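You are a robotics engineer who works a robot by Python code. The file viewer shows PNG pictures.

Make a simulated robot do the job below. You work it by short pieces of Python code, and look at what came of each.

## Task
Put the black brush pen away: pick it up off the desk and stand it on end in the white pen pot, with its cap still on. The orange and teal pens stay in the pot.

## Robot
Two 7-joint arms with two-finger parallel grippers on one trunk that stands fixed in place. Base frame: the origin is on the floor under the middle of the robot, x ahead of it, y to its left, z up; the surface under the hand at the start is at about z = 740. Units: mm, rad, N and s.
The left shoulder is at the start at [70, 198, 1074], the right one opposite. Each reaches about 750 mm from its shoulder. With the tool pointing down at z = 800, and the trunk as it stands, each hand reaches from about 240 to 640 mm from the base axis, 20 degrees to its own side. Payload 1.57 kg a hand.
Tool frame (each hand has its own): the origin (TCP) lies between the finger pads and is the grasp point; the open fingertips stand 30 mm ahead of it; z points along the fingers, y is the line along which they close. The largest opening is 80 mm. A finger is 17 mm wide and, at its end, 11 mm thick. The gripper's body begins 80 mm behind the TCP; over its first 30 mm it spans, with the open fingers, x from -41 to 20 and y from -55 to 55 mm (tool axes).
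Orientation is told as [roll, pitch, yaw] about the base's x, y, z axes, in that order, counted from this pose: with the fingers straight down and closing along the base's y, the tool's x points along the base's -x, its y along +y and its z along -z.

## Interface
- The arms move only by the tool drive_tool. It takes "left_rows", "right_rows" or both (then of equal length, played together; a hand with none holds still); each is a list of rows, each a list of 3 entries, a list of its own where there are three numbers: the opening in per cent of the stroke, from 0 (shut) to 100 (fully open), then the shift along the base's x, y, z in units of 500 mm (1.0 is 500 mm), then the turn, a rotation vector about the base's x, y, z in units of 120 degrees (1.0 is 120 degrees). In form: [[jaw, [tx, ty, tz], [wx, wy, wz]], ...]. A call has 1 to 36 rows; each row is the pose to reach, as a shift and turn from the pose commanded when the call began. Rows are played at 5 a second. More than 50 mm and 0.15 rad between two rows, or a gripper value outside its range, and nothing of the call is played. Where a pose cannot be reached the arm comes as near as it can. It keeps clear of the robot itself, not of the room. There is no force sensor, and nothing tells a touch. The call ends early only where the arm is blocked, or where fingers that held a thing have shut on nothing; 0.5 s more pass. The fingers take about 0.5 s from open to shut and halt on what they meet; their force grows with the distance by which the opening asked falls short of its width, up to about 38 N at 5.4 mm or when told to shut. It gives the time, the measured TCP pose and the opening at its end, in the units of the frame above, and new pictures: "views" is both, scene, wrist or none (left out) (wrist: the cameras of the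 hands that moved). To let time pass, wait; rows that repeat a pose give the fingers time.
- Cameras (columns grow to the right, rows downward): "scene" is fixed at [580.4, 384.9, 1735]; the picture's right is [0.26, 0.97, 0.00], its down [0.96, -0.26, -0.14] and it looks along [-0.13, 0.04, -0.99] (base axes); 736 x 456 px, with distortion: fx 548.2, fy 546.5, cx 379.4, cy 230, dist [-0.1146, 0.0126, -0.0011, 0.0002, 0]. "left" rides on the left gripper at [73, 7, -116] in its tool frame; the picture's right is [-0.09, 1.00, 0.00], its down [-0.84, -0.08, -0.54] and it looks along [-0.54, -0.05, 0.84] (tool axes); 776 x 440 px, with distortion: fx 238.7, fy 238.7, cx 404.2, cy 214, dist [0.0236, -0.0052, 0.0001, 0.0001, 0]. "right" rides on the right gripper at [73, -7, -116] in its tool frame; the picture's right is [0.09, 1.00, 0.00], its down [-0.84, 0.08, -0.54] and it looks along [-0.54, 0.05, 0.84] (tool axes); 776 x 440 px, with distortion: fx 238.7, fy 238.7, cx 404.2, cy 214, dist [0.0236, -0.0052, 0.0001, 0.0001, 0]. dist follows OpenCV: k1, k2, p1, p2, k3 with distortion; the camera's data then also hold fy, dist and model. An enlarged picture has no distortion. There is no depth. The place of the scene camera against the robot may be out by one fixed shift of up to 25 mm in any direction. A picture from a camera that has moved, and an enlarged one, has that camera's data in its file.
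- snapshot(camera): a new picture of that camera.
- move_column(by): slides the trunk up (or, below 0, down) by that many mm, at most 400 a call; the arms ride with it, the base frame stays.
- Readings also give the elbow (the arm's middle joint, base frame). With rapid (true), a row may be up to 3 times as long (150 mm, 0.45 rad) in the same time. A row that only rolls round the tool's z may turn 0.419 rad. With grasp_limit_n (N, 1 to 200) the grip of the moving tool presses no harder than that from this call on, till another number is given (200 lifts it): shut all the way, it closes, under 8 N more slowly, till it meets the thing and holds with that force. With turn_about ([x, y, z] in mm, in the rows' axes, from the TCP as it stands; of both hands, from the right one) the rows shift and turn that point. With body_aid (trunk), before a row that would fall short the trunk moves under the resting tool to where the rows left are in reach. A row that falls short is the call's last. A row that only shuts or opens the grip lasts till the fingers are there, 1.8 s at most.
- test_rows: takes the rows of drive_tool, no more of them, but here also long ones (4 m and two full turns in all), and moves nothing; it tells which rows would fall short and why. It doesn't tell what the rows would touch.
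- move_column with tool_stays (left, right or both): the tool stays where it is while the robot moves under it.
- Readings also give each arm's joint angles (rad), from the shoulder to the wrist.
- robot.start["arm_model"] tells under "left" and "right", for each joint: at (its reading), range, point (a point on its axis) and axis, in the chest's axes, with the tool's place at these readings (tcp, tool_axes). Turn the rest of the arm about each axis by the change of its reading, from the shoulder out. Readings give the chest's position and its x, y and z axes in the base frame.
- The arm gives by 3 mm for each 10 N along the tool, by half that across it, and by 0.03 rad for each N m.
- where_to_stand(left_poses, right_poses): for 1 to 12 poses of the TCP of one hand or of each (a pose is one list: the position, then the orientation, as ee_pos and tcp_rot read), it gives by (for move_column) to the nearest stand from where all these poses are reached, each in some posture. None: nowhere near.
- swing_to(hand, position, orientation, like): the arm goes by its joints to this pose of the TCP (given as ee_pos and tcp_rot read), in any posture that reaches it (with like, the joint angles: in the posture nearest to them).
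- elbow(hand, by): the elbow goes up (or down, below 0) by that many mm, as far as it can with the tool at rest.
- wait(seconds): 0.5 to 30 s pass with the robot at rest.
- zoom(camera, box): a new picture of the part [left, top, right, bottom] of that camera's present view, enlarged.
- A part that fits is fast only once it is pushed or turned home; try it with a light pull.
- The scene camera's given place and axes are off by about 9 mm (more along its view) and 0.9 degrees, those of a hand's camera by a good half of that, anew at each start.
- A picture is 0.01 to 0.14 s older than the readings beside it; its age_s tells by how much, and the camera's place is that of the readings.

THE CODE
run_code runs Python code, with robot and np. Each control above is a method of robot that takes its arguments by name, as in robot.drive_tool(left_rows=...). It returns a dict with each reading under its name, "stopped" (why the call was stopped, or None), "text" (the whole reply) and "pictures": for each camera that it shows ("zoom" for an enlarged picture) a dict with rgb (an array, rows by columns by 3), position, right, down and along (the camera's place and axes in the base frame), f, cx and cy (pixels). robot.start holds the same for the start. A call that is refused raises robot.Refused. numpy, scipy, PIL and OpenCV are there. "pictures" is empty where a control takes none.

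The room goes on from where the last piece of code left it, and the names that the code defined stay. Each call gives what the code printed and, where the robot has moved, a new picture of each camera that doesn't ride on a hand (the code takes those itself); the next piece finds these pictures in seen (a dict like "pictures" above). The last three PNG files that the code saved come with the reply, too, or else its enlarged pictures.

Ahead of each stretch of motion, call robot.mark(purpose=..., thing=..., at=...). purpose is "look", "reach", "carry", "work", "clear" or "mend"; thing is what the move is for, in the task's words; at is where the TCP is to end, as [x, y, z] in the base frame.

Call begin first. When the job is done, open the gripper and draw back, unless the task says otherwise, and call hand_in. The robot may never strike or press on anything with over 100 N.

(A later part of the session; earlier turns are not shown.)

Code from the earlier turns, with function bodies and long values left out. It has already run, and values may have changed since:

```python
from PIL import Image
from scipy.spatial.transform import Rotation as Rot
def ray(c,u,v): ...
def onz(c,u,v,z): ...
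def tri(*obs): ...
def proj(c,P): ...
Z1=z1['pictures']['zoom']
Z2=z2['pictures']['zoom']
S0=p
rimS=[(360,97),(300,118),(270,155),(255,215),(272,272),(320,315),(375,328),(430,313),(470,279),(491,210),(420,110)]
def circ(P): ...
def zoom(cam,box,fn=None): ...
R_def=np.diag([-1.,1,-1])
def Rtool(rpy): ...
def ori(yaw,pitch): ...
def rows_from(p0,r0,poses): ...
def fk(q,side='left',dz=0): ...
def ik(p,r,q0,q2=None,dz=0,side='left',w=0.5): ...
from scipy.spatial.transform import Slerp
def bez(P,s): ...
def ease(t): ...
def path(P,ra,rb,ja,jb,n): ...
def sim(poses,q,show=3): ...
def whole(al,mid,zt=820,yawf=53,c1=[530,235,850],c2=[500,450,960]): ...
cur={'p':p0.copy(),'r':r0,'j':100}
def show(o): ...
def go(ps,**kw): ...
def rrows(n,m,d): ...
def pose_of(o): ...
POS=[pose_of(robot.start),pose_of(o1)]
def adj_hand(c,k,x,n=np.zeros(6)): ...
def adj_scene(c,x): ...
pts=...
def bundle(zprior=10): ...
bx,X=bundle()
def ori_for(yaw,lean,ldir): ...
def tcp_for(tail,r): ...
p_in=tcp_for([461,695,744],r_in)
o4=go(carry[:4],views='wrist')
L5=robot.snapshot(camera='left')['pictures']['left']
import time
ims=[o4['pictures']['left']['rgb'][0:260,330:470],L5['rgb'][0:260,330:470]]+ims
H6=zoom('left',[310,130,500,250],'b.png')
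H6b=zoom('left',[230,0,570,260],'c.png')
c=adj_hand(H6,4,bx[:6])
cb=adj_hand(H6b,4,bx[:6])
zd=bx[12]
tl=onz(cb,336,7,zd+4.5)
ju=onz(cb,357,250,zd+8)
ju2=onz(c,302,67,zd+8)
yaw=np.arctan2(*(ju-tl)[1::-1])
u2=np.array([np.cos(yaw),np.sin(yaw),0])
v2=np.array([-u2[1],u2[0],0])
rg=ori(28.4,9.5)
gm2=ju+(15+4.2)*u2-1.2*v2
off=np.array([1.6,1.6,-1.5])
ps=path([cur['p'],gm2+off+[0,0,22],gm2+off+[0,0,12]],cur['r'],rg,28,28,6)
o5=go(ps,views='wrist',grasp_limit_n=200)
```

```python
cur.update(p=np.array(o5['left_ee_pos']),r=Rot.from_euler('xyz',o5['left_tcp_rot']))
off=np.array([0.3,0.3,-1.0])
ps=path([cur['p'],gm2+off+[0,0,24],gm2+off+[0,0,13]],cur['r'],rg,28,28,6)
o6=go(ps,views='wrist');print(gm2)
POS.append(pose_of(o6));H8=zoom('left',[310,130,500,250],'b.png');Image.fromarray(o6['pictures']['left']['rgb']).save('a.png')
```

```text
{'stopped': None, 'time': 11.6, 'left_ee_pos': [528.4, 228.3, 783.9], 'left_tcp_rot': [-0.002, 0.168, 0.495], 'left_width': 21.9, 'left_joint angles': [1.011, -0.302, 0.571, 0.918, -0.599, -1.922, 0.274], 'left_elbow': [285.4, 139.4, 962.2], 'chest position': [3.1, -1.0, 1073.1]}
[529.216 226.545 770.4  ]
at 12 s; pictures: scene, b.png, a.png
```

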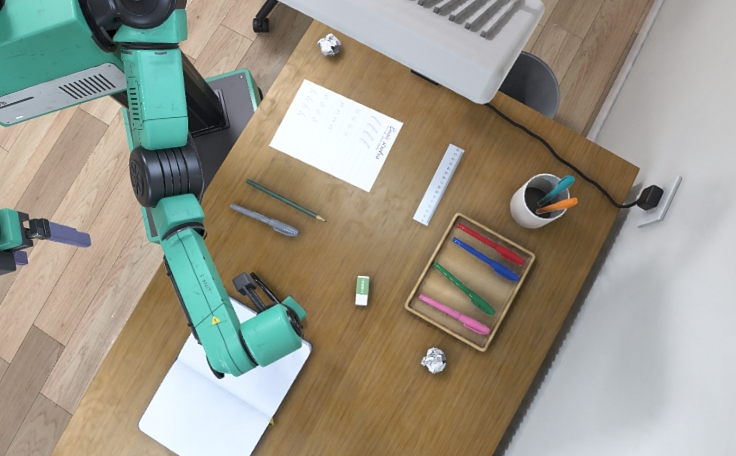

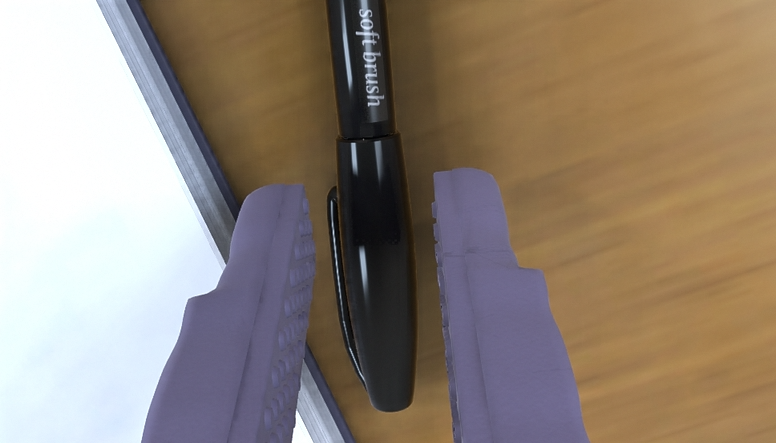

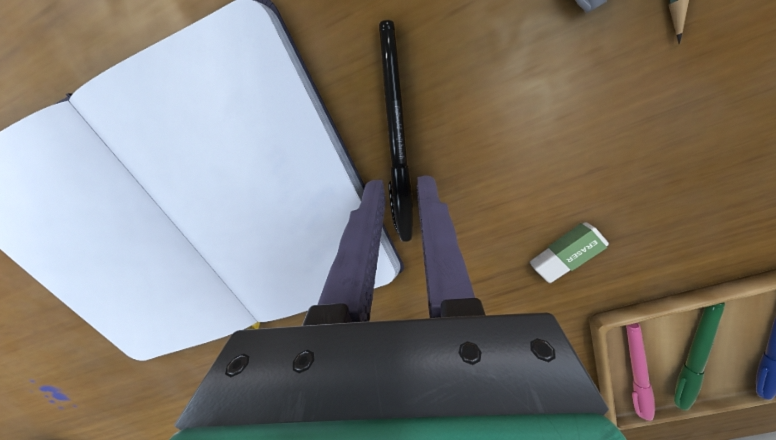

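```python
k=len(POS)-1;P6,T6=POS[k]
H8b=zoom('left',[370,0,776,290],'a.png')
c=adj_hand(H8,k,bx[:6])
for nm,a,z in (('junc',(368,140),8),('capend',(392,407),7),('capR',(413,250),6.8),('capL',(341,250),6.8),('clipL',(331,250),3),('clipL2',(337,310),3),('nb0',(139,0),1),('nb1',(239,203),1),('nb3',(352,436),1)):
    q=onz(c,*a,zd+z);print(nm,q,((q-P6)@u2).round(1),((q-P6)@v2).round(1))
cf=adj_hand(o6['pictures']['left'],k,bx[:6])
print(onz(cf,679,44,X['pencil'][2]),X['pencil'],onz(cf,387,21,zd+4.5),tl, onz(cf,529,265,X['eras'][2]),X['eras'])
print(o6['text'])
```

```text
junc [513.14  217.537 747.233] -18.5 -2.3
capend [564.585 244.7   746.233] 39.6 -2.7
capR [530.17  234.385 746.033] 4.4 4.5
capL [535.931 221.197 746.033] 3.3 -9.8
clipL [538.08  219.591 742.233] 4.4 -12.3
clipL2 [549.969 225.715 742.233] 17.8 -12.5
nb0 [507.473 168.674 740.233] -46.6 -42.6
nb1 [536.911 198.83  740.233] -6.4 -30.0
nb3 [578.267 240.657 740.233] 49.8 -12.7
[384.943 337.474 742.381] [384.605 339.069 742.381] [439.576 178.78  743.733] [439.732 179.86  743.733] [546.059 348.2   743.25 ] [543.923 349.113 743.25 ]
time: 11.6
left_ee_pos: [528.4, 228.3, 783.9]
left_tcp_rot: [-0.002, 0.168, 0.495]
left_width: 21.9
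left_joint angles: [1.011, -0.302, 0.571, 0.918, -0.599, -1.922, 0.274]
left_elbow: [285.4, 139.4, 962.2]
right_ee_pos: [380.4, 2.6, 1082.3]
right_tcp_rot: [-0.001, 0.001, 0.0]
right_width: 80.1
right_joint angles: [2.135, 0.326, -1.585, 1.335, -1.08, 1.848, -2.068]
right_elbow: [279.7, -250.8, 1203.1]
left joints allow a turn about the tool's z of: [3.316, -2.793]
trunk travel left (down, up): [-647.0, 293.0]
chest position: [3.1, -1.0, 1073.1]
chest axes: [[1.0, 0.0, -0.0032], [0.0, 1.0, -0.0003], [0.0032, 0.0003, 1.0]]
at 12 s; pictures: a.png
```

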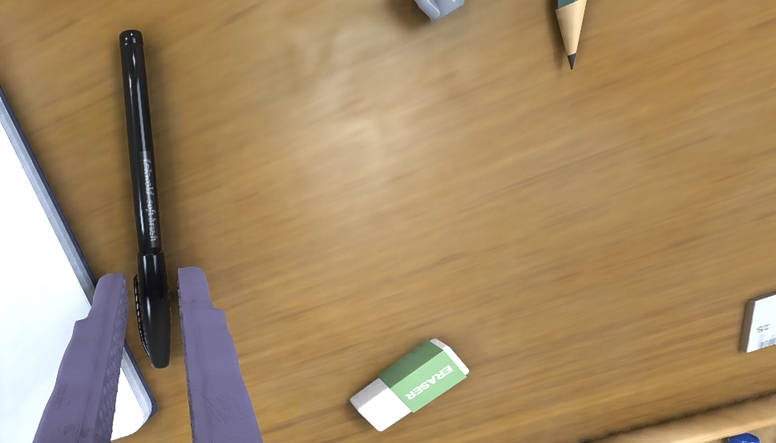

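```python
pts['pencil'][0].append((H8b,k,572,70));pts['rul1'][0].append((H8b,k,756,299));pts['rul2'][0].append((H8b,k,747,352))
pts['eras'][0].append((H8b,k,350,399));pts['eras2'][0].append((H8b,k,379,432))
pts['tail2']=([(H6b,4,336,7),(H8b,k,131,32)],4.5);pts['junc2']=([(H6,4,302,67),(H8,k,368,140)],8)
bx,X=bundle();print(bx[15:15+6*len(POS)].reshape(-1,6))
```

```text
cost 43.66659784727748 hand [ 1.013  2.603 -1.023  0.002  0.004  0.002] scene [-14.308   7.927   0.628  -0.003   0.007  -0.006] zd,dl,hw [738.849   0.73    7.969] [1.668 0.295 0.241]
pencil [384.569 338.833 742.019]
paper [349.964 427.45  739.007]
rul1 [419.472 491.468 740.832]
rul2 [440.079 513.927 740.978]
tail [436.073 181.452 742.853]
junction [507.661 222.911 747.353]
captop [557.159 251.277 747.546]
eras [543.96  348.999 742.288]
eras2 [551.782 369.505 748.888]
tail2 [439.533 179.528 743.315]
junc2 [512.503 218.246 747.208]
[[-0.14  -0.149 -0.012 -0.001  0.001 -0.001]
 [ 0.635  0.159 -0.045  0.001 -0.    -0.   ]
 [-0.309 -0.714 -0.292 -0.    -0.     0.001]
 [-0.    -0.     0.     0.     0.     0.   ]
 [ 0.152 -0.068  0.407 -0.     0.    -0.   ]
 [ 0.    -0.    -0.     0.    -0.     0.   ]
 [-0.315  0.76  -0.056 -0.    -0.    -0.001]]
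at 12 s; pictures: none, as the robot has not moved
```

```python
g=cur['p']-3.2*v2+[0,0,-14.2]
o7=go(path([cur['p'],g+[0,0,8],g],cur['r'],cur['r'],28,28,4)+[(28,g,cur['r']),(0,g,cur['r'])],views='wrist')
POS.append(pose_of(o7));H9=zoom('left',[310,130,500,250],'b.png');Image.fromarray(o7['pictures']['left']['rgb']).save('a.png')
```

```text
{'stopped': None, 'time': 13.2, 'left_ee_pos': [530.3, 222.5, 772.3], 'left_tcp_rot': [-0.007, 0.166, 0.498], 'left_width': 16.1, 'left_joint angles': [1.0, -0.298, 0.572, 0.887, -0.585, -1.881, 0.288], 'left_elbow': [284.4, 139.4, 962.2], 'chest position': [2.3, -0.7, 1072.5]}
at 13 s; pictures: scene, b.png, a.png
```

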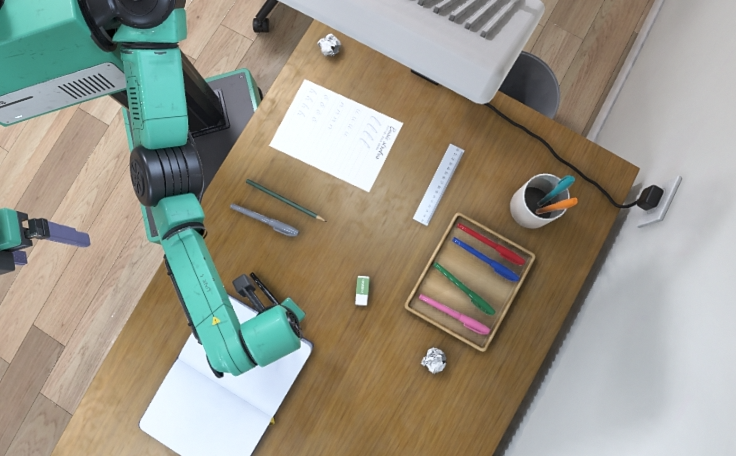

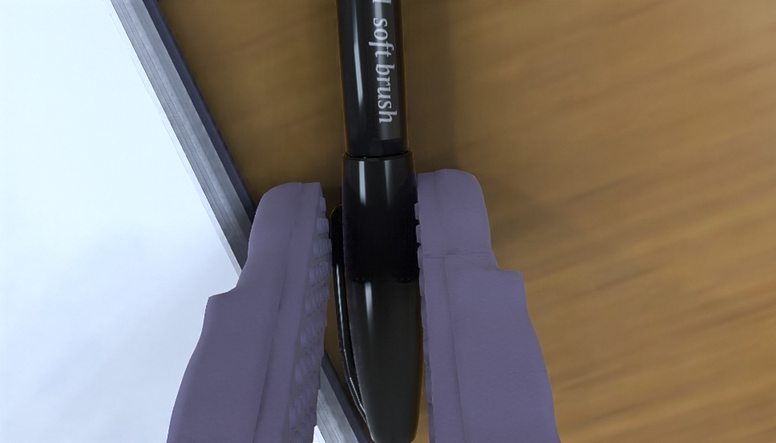

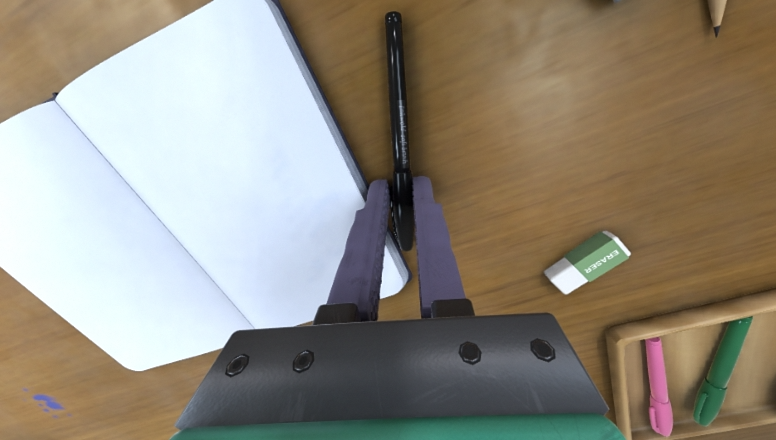

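```python
robot.mark(purpose='carry',thing='black brush pen',at=p_in.tolist())
o8=go([(0,cur['p']+[0,0,h],cur['r']) for h in (4,9,15,22,28)],views='wrist')
POS.append(pose_of(o8));H10=zoom('left',[310,130,500,250],'b.png');Image.fromarray(o8['pictures']['left']['rgb']).save('a.png')
```

```text
{'stopped': None, 'time': 14.8, 'left_ee_pos': [531.2, 223.5, 798.9], 'left_tcp_rot': [-0.004, 0.166, 0.497], 'left_width': 16.1, 'left_joint angles': [1.035, -0.305, 0.564, 0.92, -0.597, -1.948, 0.281], 'left_elbow': [291.8, 136.3, 970.8], 'chest position': [3.3, 0.4, 1073.9]}
at 15 s; pictures: scene, b.png, a.png
```

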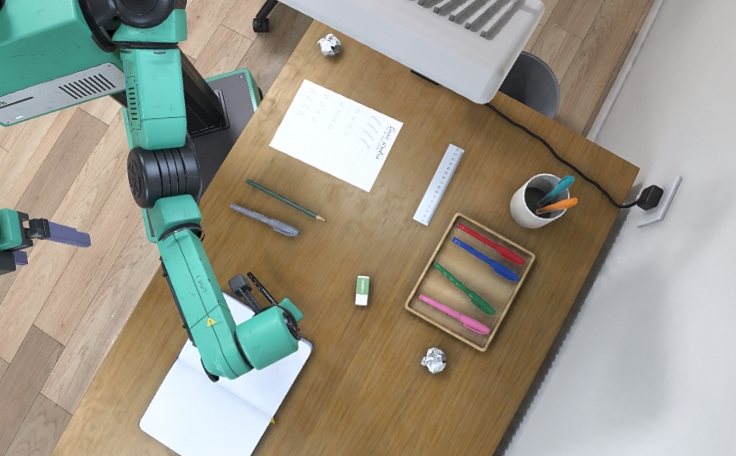

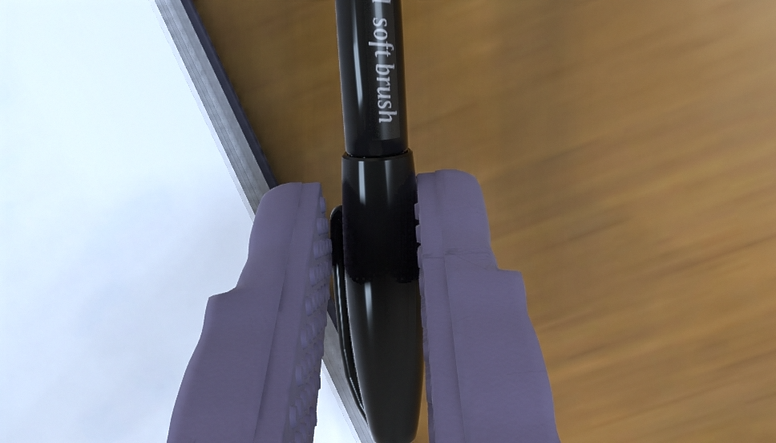

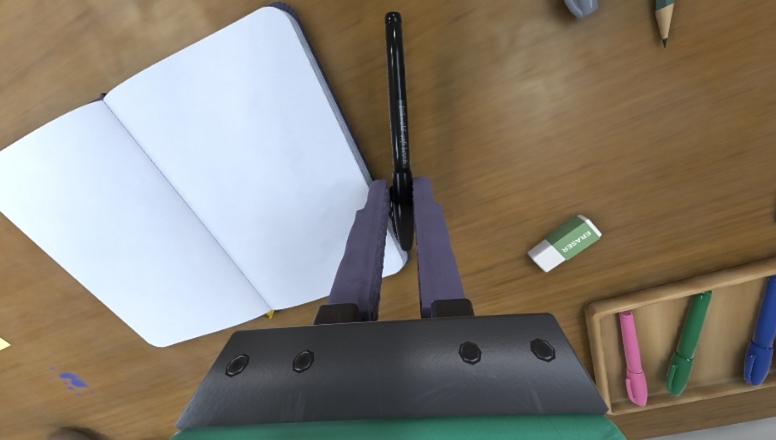

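```python
k=len(POS)-2;P7,T7=POS[k];c=adj_hand(o7['pictures']['left'],k,bx[:6]);cz=adj_hand(H9,k,bx[:6])
ta=onz(c,393.5,13.5,744.8);jn=onz(cz,378,160,747.3)
tail_t=T7.T@(ta-P7);jn_t=T7.T@(jn-P7);ax_t=(jn_t-tail_t)/np.linalg.norm(jn_t-tail_t);print(tail_t,jn_t,ax_t,np.linalg.norm(jn_t-tail_t))
r_over=ori_for(57,2,-123);p_over=tcp_for([453,703,862],r_over)
r_in=ori_for(57,4,-123);p_in=tcp_for([453,703,750],r_in);print(p_over,p_in)
n=22;sl=Slerp([0,1],Rot.concatenate([cur['r'],r_over]));carry=[]
ctrl=[cur['p'],cur['p']+[-8,40,60],[495,420,910],p_over+[-10,-90,12],p_over]
for i in range(1,n+1):
    s=min(1,ease(i/n));carry.append((0,bez(ctrl,s),sl(s)))
tails=np.array([p_+r_.as_matrix()@R_def@tail_t for j,p_,r_ in carry]);print(tails.round())
assert tails[:,2].min()>765 and tails[tails[:,1]>640,2].min()>853
robot.mark(purpose='carry',thing='black brush pen',at=p_in.tolist())
o9=go(carry,views='wrist');POS.append(pose_of(o9))
Image.fromarray(o9['pictures']['left']['rgb']).save('a.png');S9=zoom('scene',[470,140,610,250],'b.png')
```

```text
[92.376  6.362 43.317] [11.61   2.715 27.275] [-0.98  -0.044 -0.195] 82.42409112096442
[439.424 678.501 960.314] [437.548 675.647 847.279]
[[442. 186. 770.]
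 [442. 190. 772.]
 [443. 198. 775.]
 [443. 208. 779.]
 [443. 223. 783.]
 [444. 242. 787.]
 [443. 266. 793.]
 [443. 295. 799.]
 [442. 328. 805.]
 [440. 364. 812.]
 [439. 403. 820.]
 [437. 443. 827.]
 [436. 483. 835.]
 [436. 522. 842.]
 [436. 559. 848.]
 [437. 592. 853.]
 [439. 621. 856.]
 [441. 646. 859.]
 [444. 667. 861.]
 [448. 683. 862.]
 [451. 695. 862.]
 [453. 703. 862.]]
{'stopped': None, 'time': 19.7, 'left_ee_pos': [438.3, 679.0, 961.5], 'left_tcp_rot': [-0.254, -1.403, 1.244], 'left_width': 15.5, 'left_joint angles': [0.567, 0.175, 0.833, 1.599, -0.354, -0.675, 0.047], 'left_elbow': [213.0, 260.8, 878.8], 'chest position': [3.5, 1.0, 1072.8]}
at 20 s; pictures: scene, a.png, b.png
```

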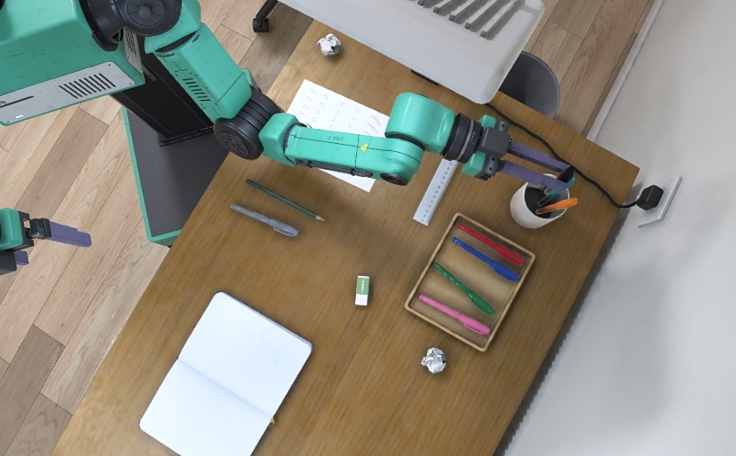

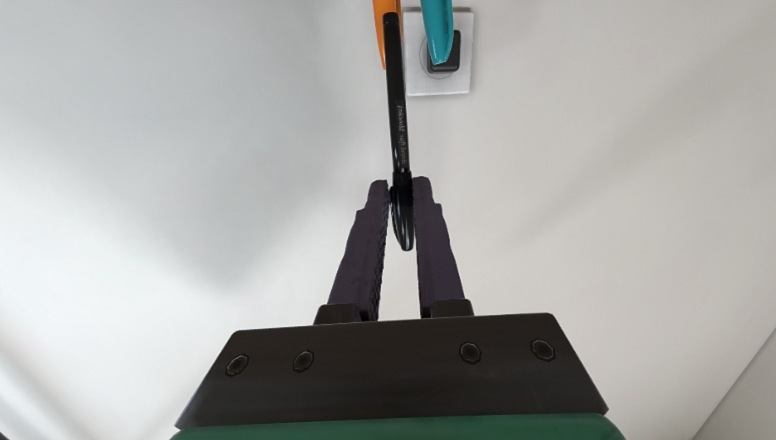

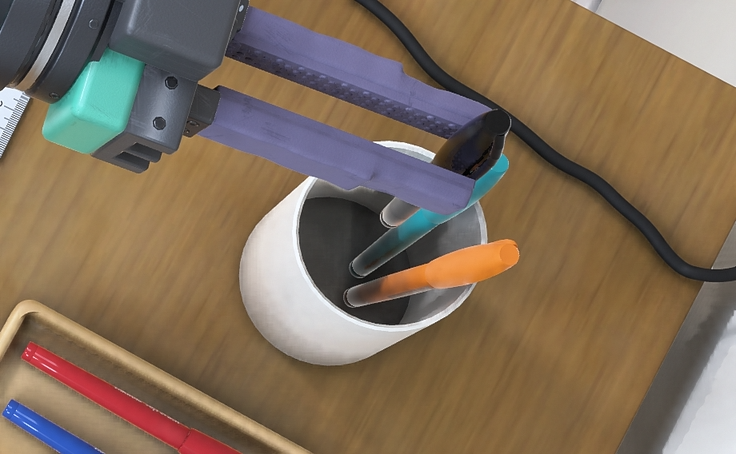

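```python
k=len(POS)-1;P9,T9=POS[k];c=adj_hand(o9['pictures']['left'],k,bx[:6]);cs=adj_scene(S9,bx[6:12])
print('tail',tri((c,391,14),(cs,391,217)),P9+T9@tail_t)
print('top',tri((c,407,248),(cs,497,121)),P9+T9@(tail_t+140*ax_t))
print('teal',tri((c,441,60),(adj_scene(Z2,bx[6:12]),505,122)))
print('pot',circ(np.array([onz(adj_scene(Z2,bx[6:12]),*a,836) for a in rimS])))
T=r_in.as_matrix()@R_def
F=np.array([p_in+T@[8.5,y,z] for y in (-24,-19,-8,8,19,24) for z in np.arange(-60,31,1.)]);rr_=np.linalg.norm(F[:,:2]-[458,711.3],axis=1)
print('finger z over rim',F[(rr_>36)&(rr_<41),2].min(),'cam',p_in+T@[98,7,-125])
```

```text
tail (array([454.513, 703.628, 862.386]), [np.float64(1.2800598762712074), np.float64(1.280059876271254)]) [451.6   703.514 863.152]
top (array([ 449.875,  699.956, 1000.439]), [np.float64(0.9705852897984596), np.float64(0.9705852897984658)]) [ 449.308  699.407 1003.073]
teal (array([446.727, 746.093, 878.881]), [np.float64(1.0852684165866742), np.float64(1.0852684165866577)])
pot (array([457.564, 711.201]), np.float64(39.82116622049449), np.float64(0.41367791800004716))
finger z over rim 836.1635527052532 cam [359.926 563.509 765.56 ]
at 20 s; pictures: none, as the robot has not moved
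```

```python
r_in=ori_for(57,3,-123);p_in=tcp_for([453.5,703.5,750],r_in)
robot.mark(purpose='carry',thing='black brush pen',at=p_in.tolist())
o10=go(path([cur['p'],p_in],cur['r'],r_in,0,0,10),views='wrist');POS.append(pose_of(o10));print(p_in)
Image.fromarray(o10['pictures']['left']['rgb']).save('a.png');S10=zoom('scene',[470,140,610,250],'b.png');H11=zoom('left',[290,100,520,260],'c.png')
```

```text
{'stopped': None, 'time': 22.5, 'left_ee_pos': [438.4, 678.4, 847.8], 'left_tcp_rot': [-0.295, -1.418, 1.279], 'left_width': 15.5, 'left_joint angles': [0.487, 0.079, 0.963, 1.375, -0.387, -0.291, 0.077], 'left_elbow': [200.0, 239.7, 860.9], 'chest position': [3.5, 0.9, 1072.8]}
[438.984 677.57  847.811]
at 23 s; pictures: scene, a.png, b.png, c.png
```

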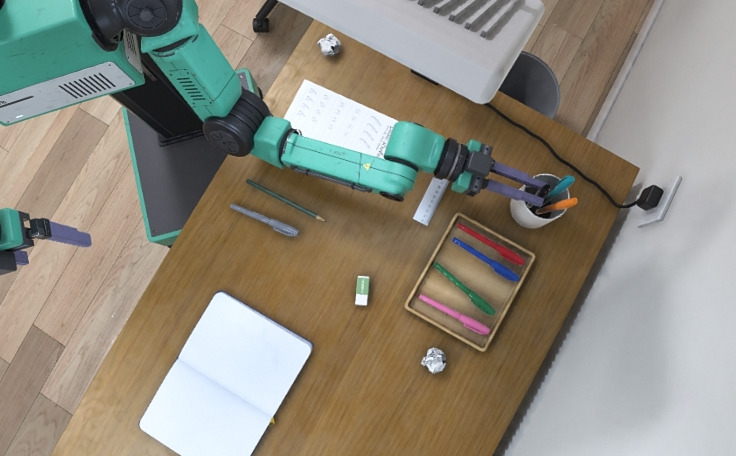

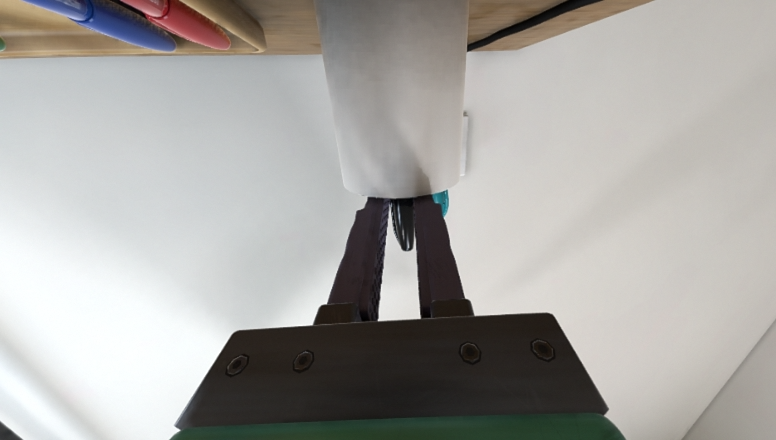

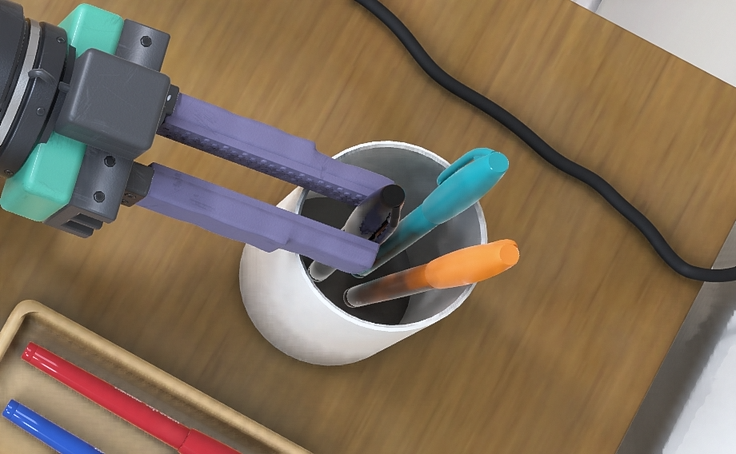

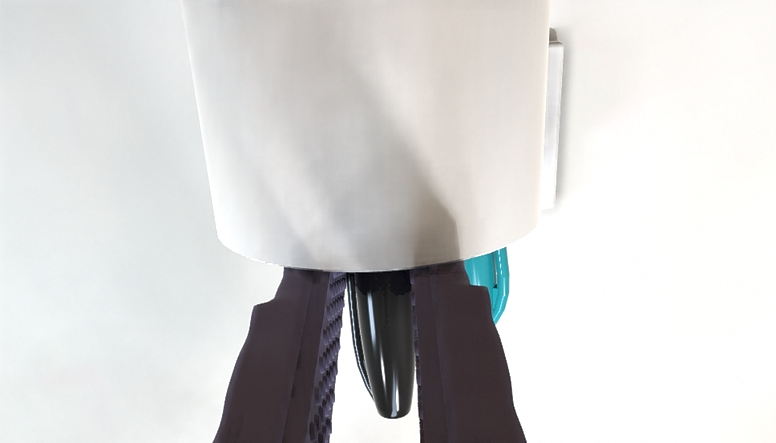

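```python
tz=cur['r'].apply([0,0,-1]);end=cur['p']-95*tz+[0,0,60]
robot.mark(purpose='clear',thing='black brush pen',at=end.tolist())
ps=[(28,cur['p'],cur['r']),(42,cur['p']+[0,0,1],cur['r'])]+path([cur['p']+[0,0,1],cur['p']-30*tz+[0,0,35],end],cur['r'],cur['r'],48,85,10)
o11=go(ps,views='wrist');POS.append(pose_of(o11))
Image.fromarray(o11['pictures']['left']['rgb'][::-1,::-1]).save('a.png')
```

```text
{'stopped': None, 'time': 25.7, 'left_ee_pos': [386.8, 598.0, 923.3], 'left_tcp_rot': [-0.283, -1.42, 1.271], 'left_width': 67.8, 'left_joint angles': [0.297, -0.15, 0.831, 2.002, -0.382, -0.644, 0.059], 'left_elbow': [161.8, 183.4, 842.7], 'chest position': [3.2, 0.6, 1072.8]}
at 26 s; pictures: scene, a.png
```

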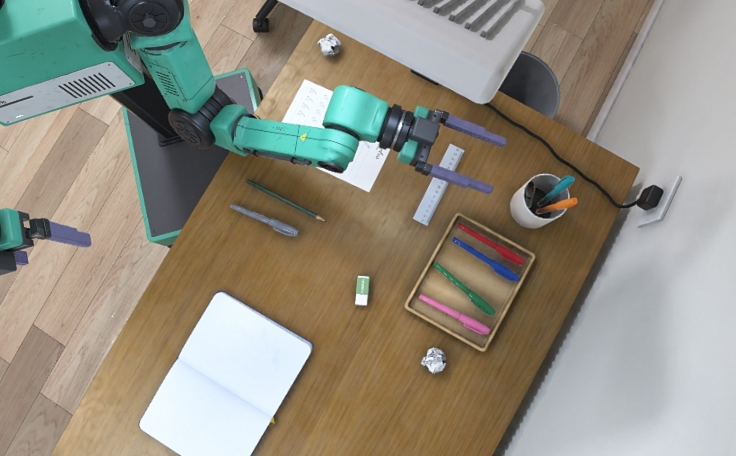

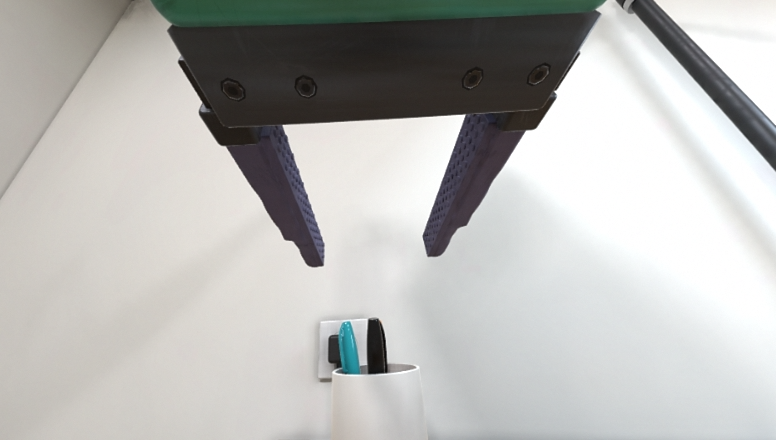

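```python
S12=zoom('scene',[490,155,600,245],'a.png')
H12=zoom('left',[310,60,510,200]);Image.fromarray(H12['rgb'][::-1,::-1]).save('b.png')
Sn=robot.snapshot(camera='scene')['pictures']['scene']
Image.fromarray(((Sn['rgb'].astype(int)+S0['rgb'])//2).astype('uint8')).save('c.png')
```

```text
at 26 s; pictures: a.png, b.png, c.png
```

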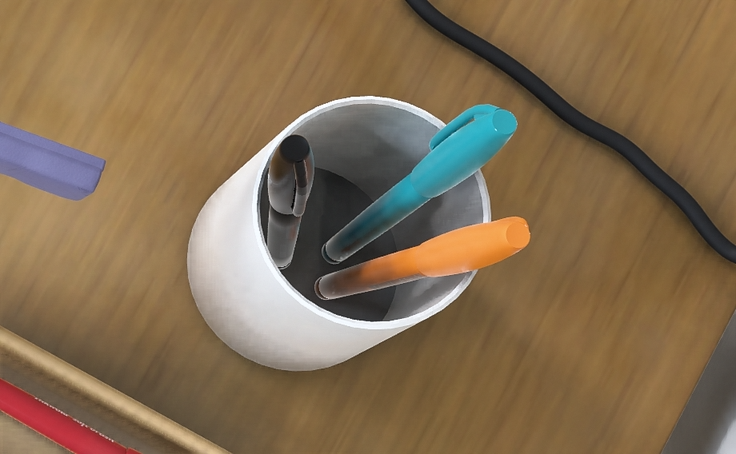

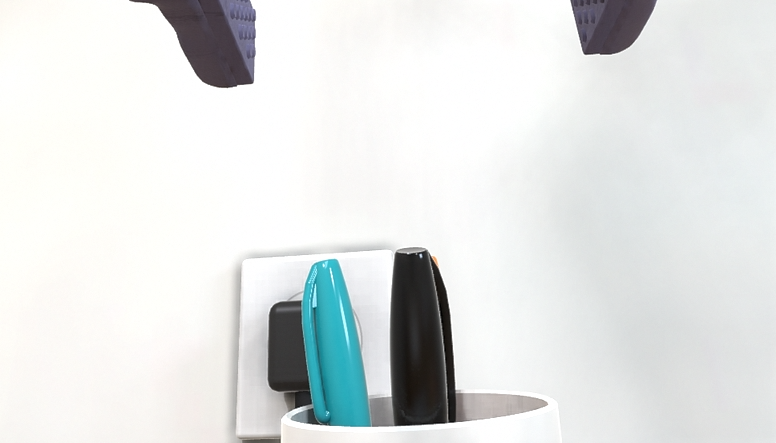

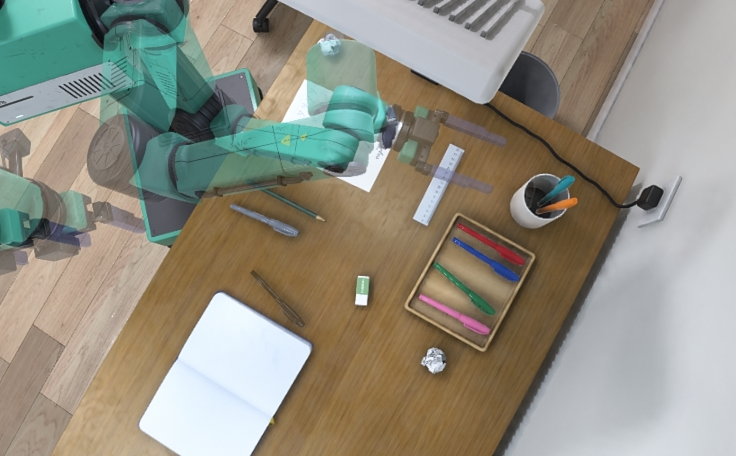

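```python
cs=adj_scene(S12,bx[6:12]);c=adj_hand(H12,len(POS)-1,bx[:6]);h,w=H12['rgb'].shape[:2]
top=tri((cs,295,149),(c,w-1-412,h-1-251));bt=onz(cs,280,258,746);d=top[0]-bt;print(top,bt,np.linalg.norm(d),np.degrees(np.arccos(d[2]/np.linalg.norm(d))))
Zn=zoom('scene',[230,250,330,345]);Image.fromarray(np.vstack([Z1['rgb'],Zn['rgb']])).save('a.png')
```

```text
(array([437.357, 677.62 , 878.941]), [np.float64(1.2110324867547622), np.float64(1.211032486754625)]) [454.331 704.762 746.   ] 136.74070335514855 13.539227290222883
at 26 s; pictures: a.png
```

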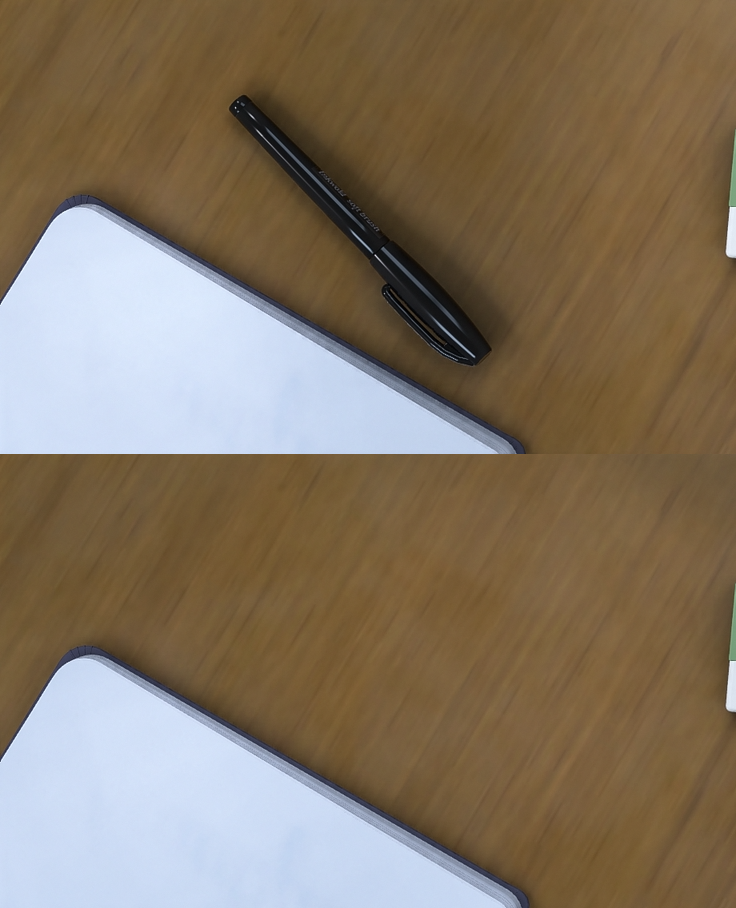

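Request:
hand_in()

```text
Handed in.
```

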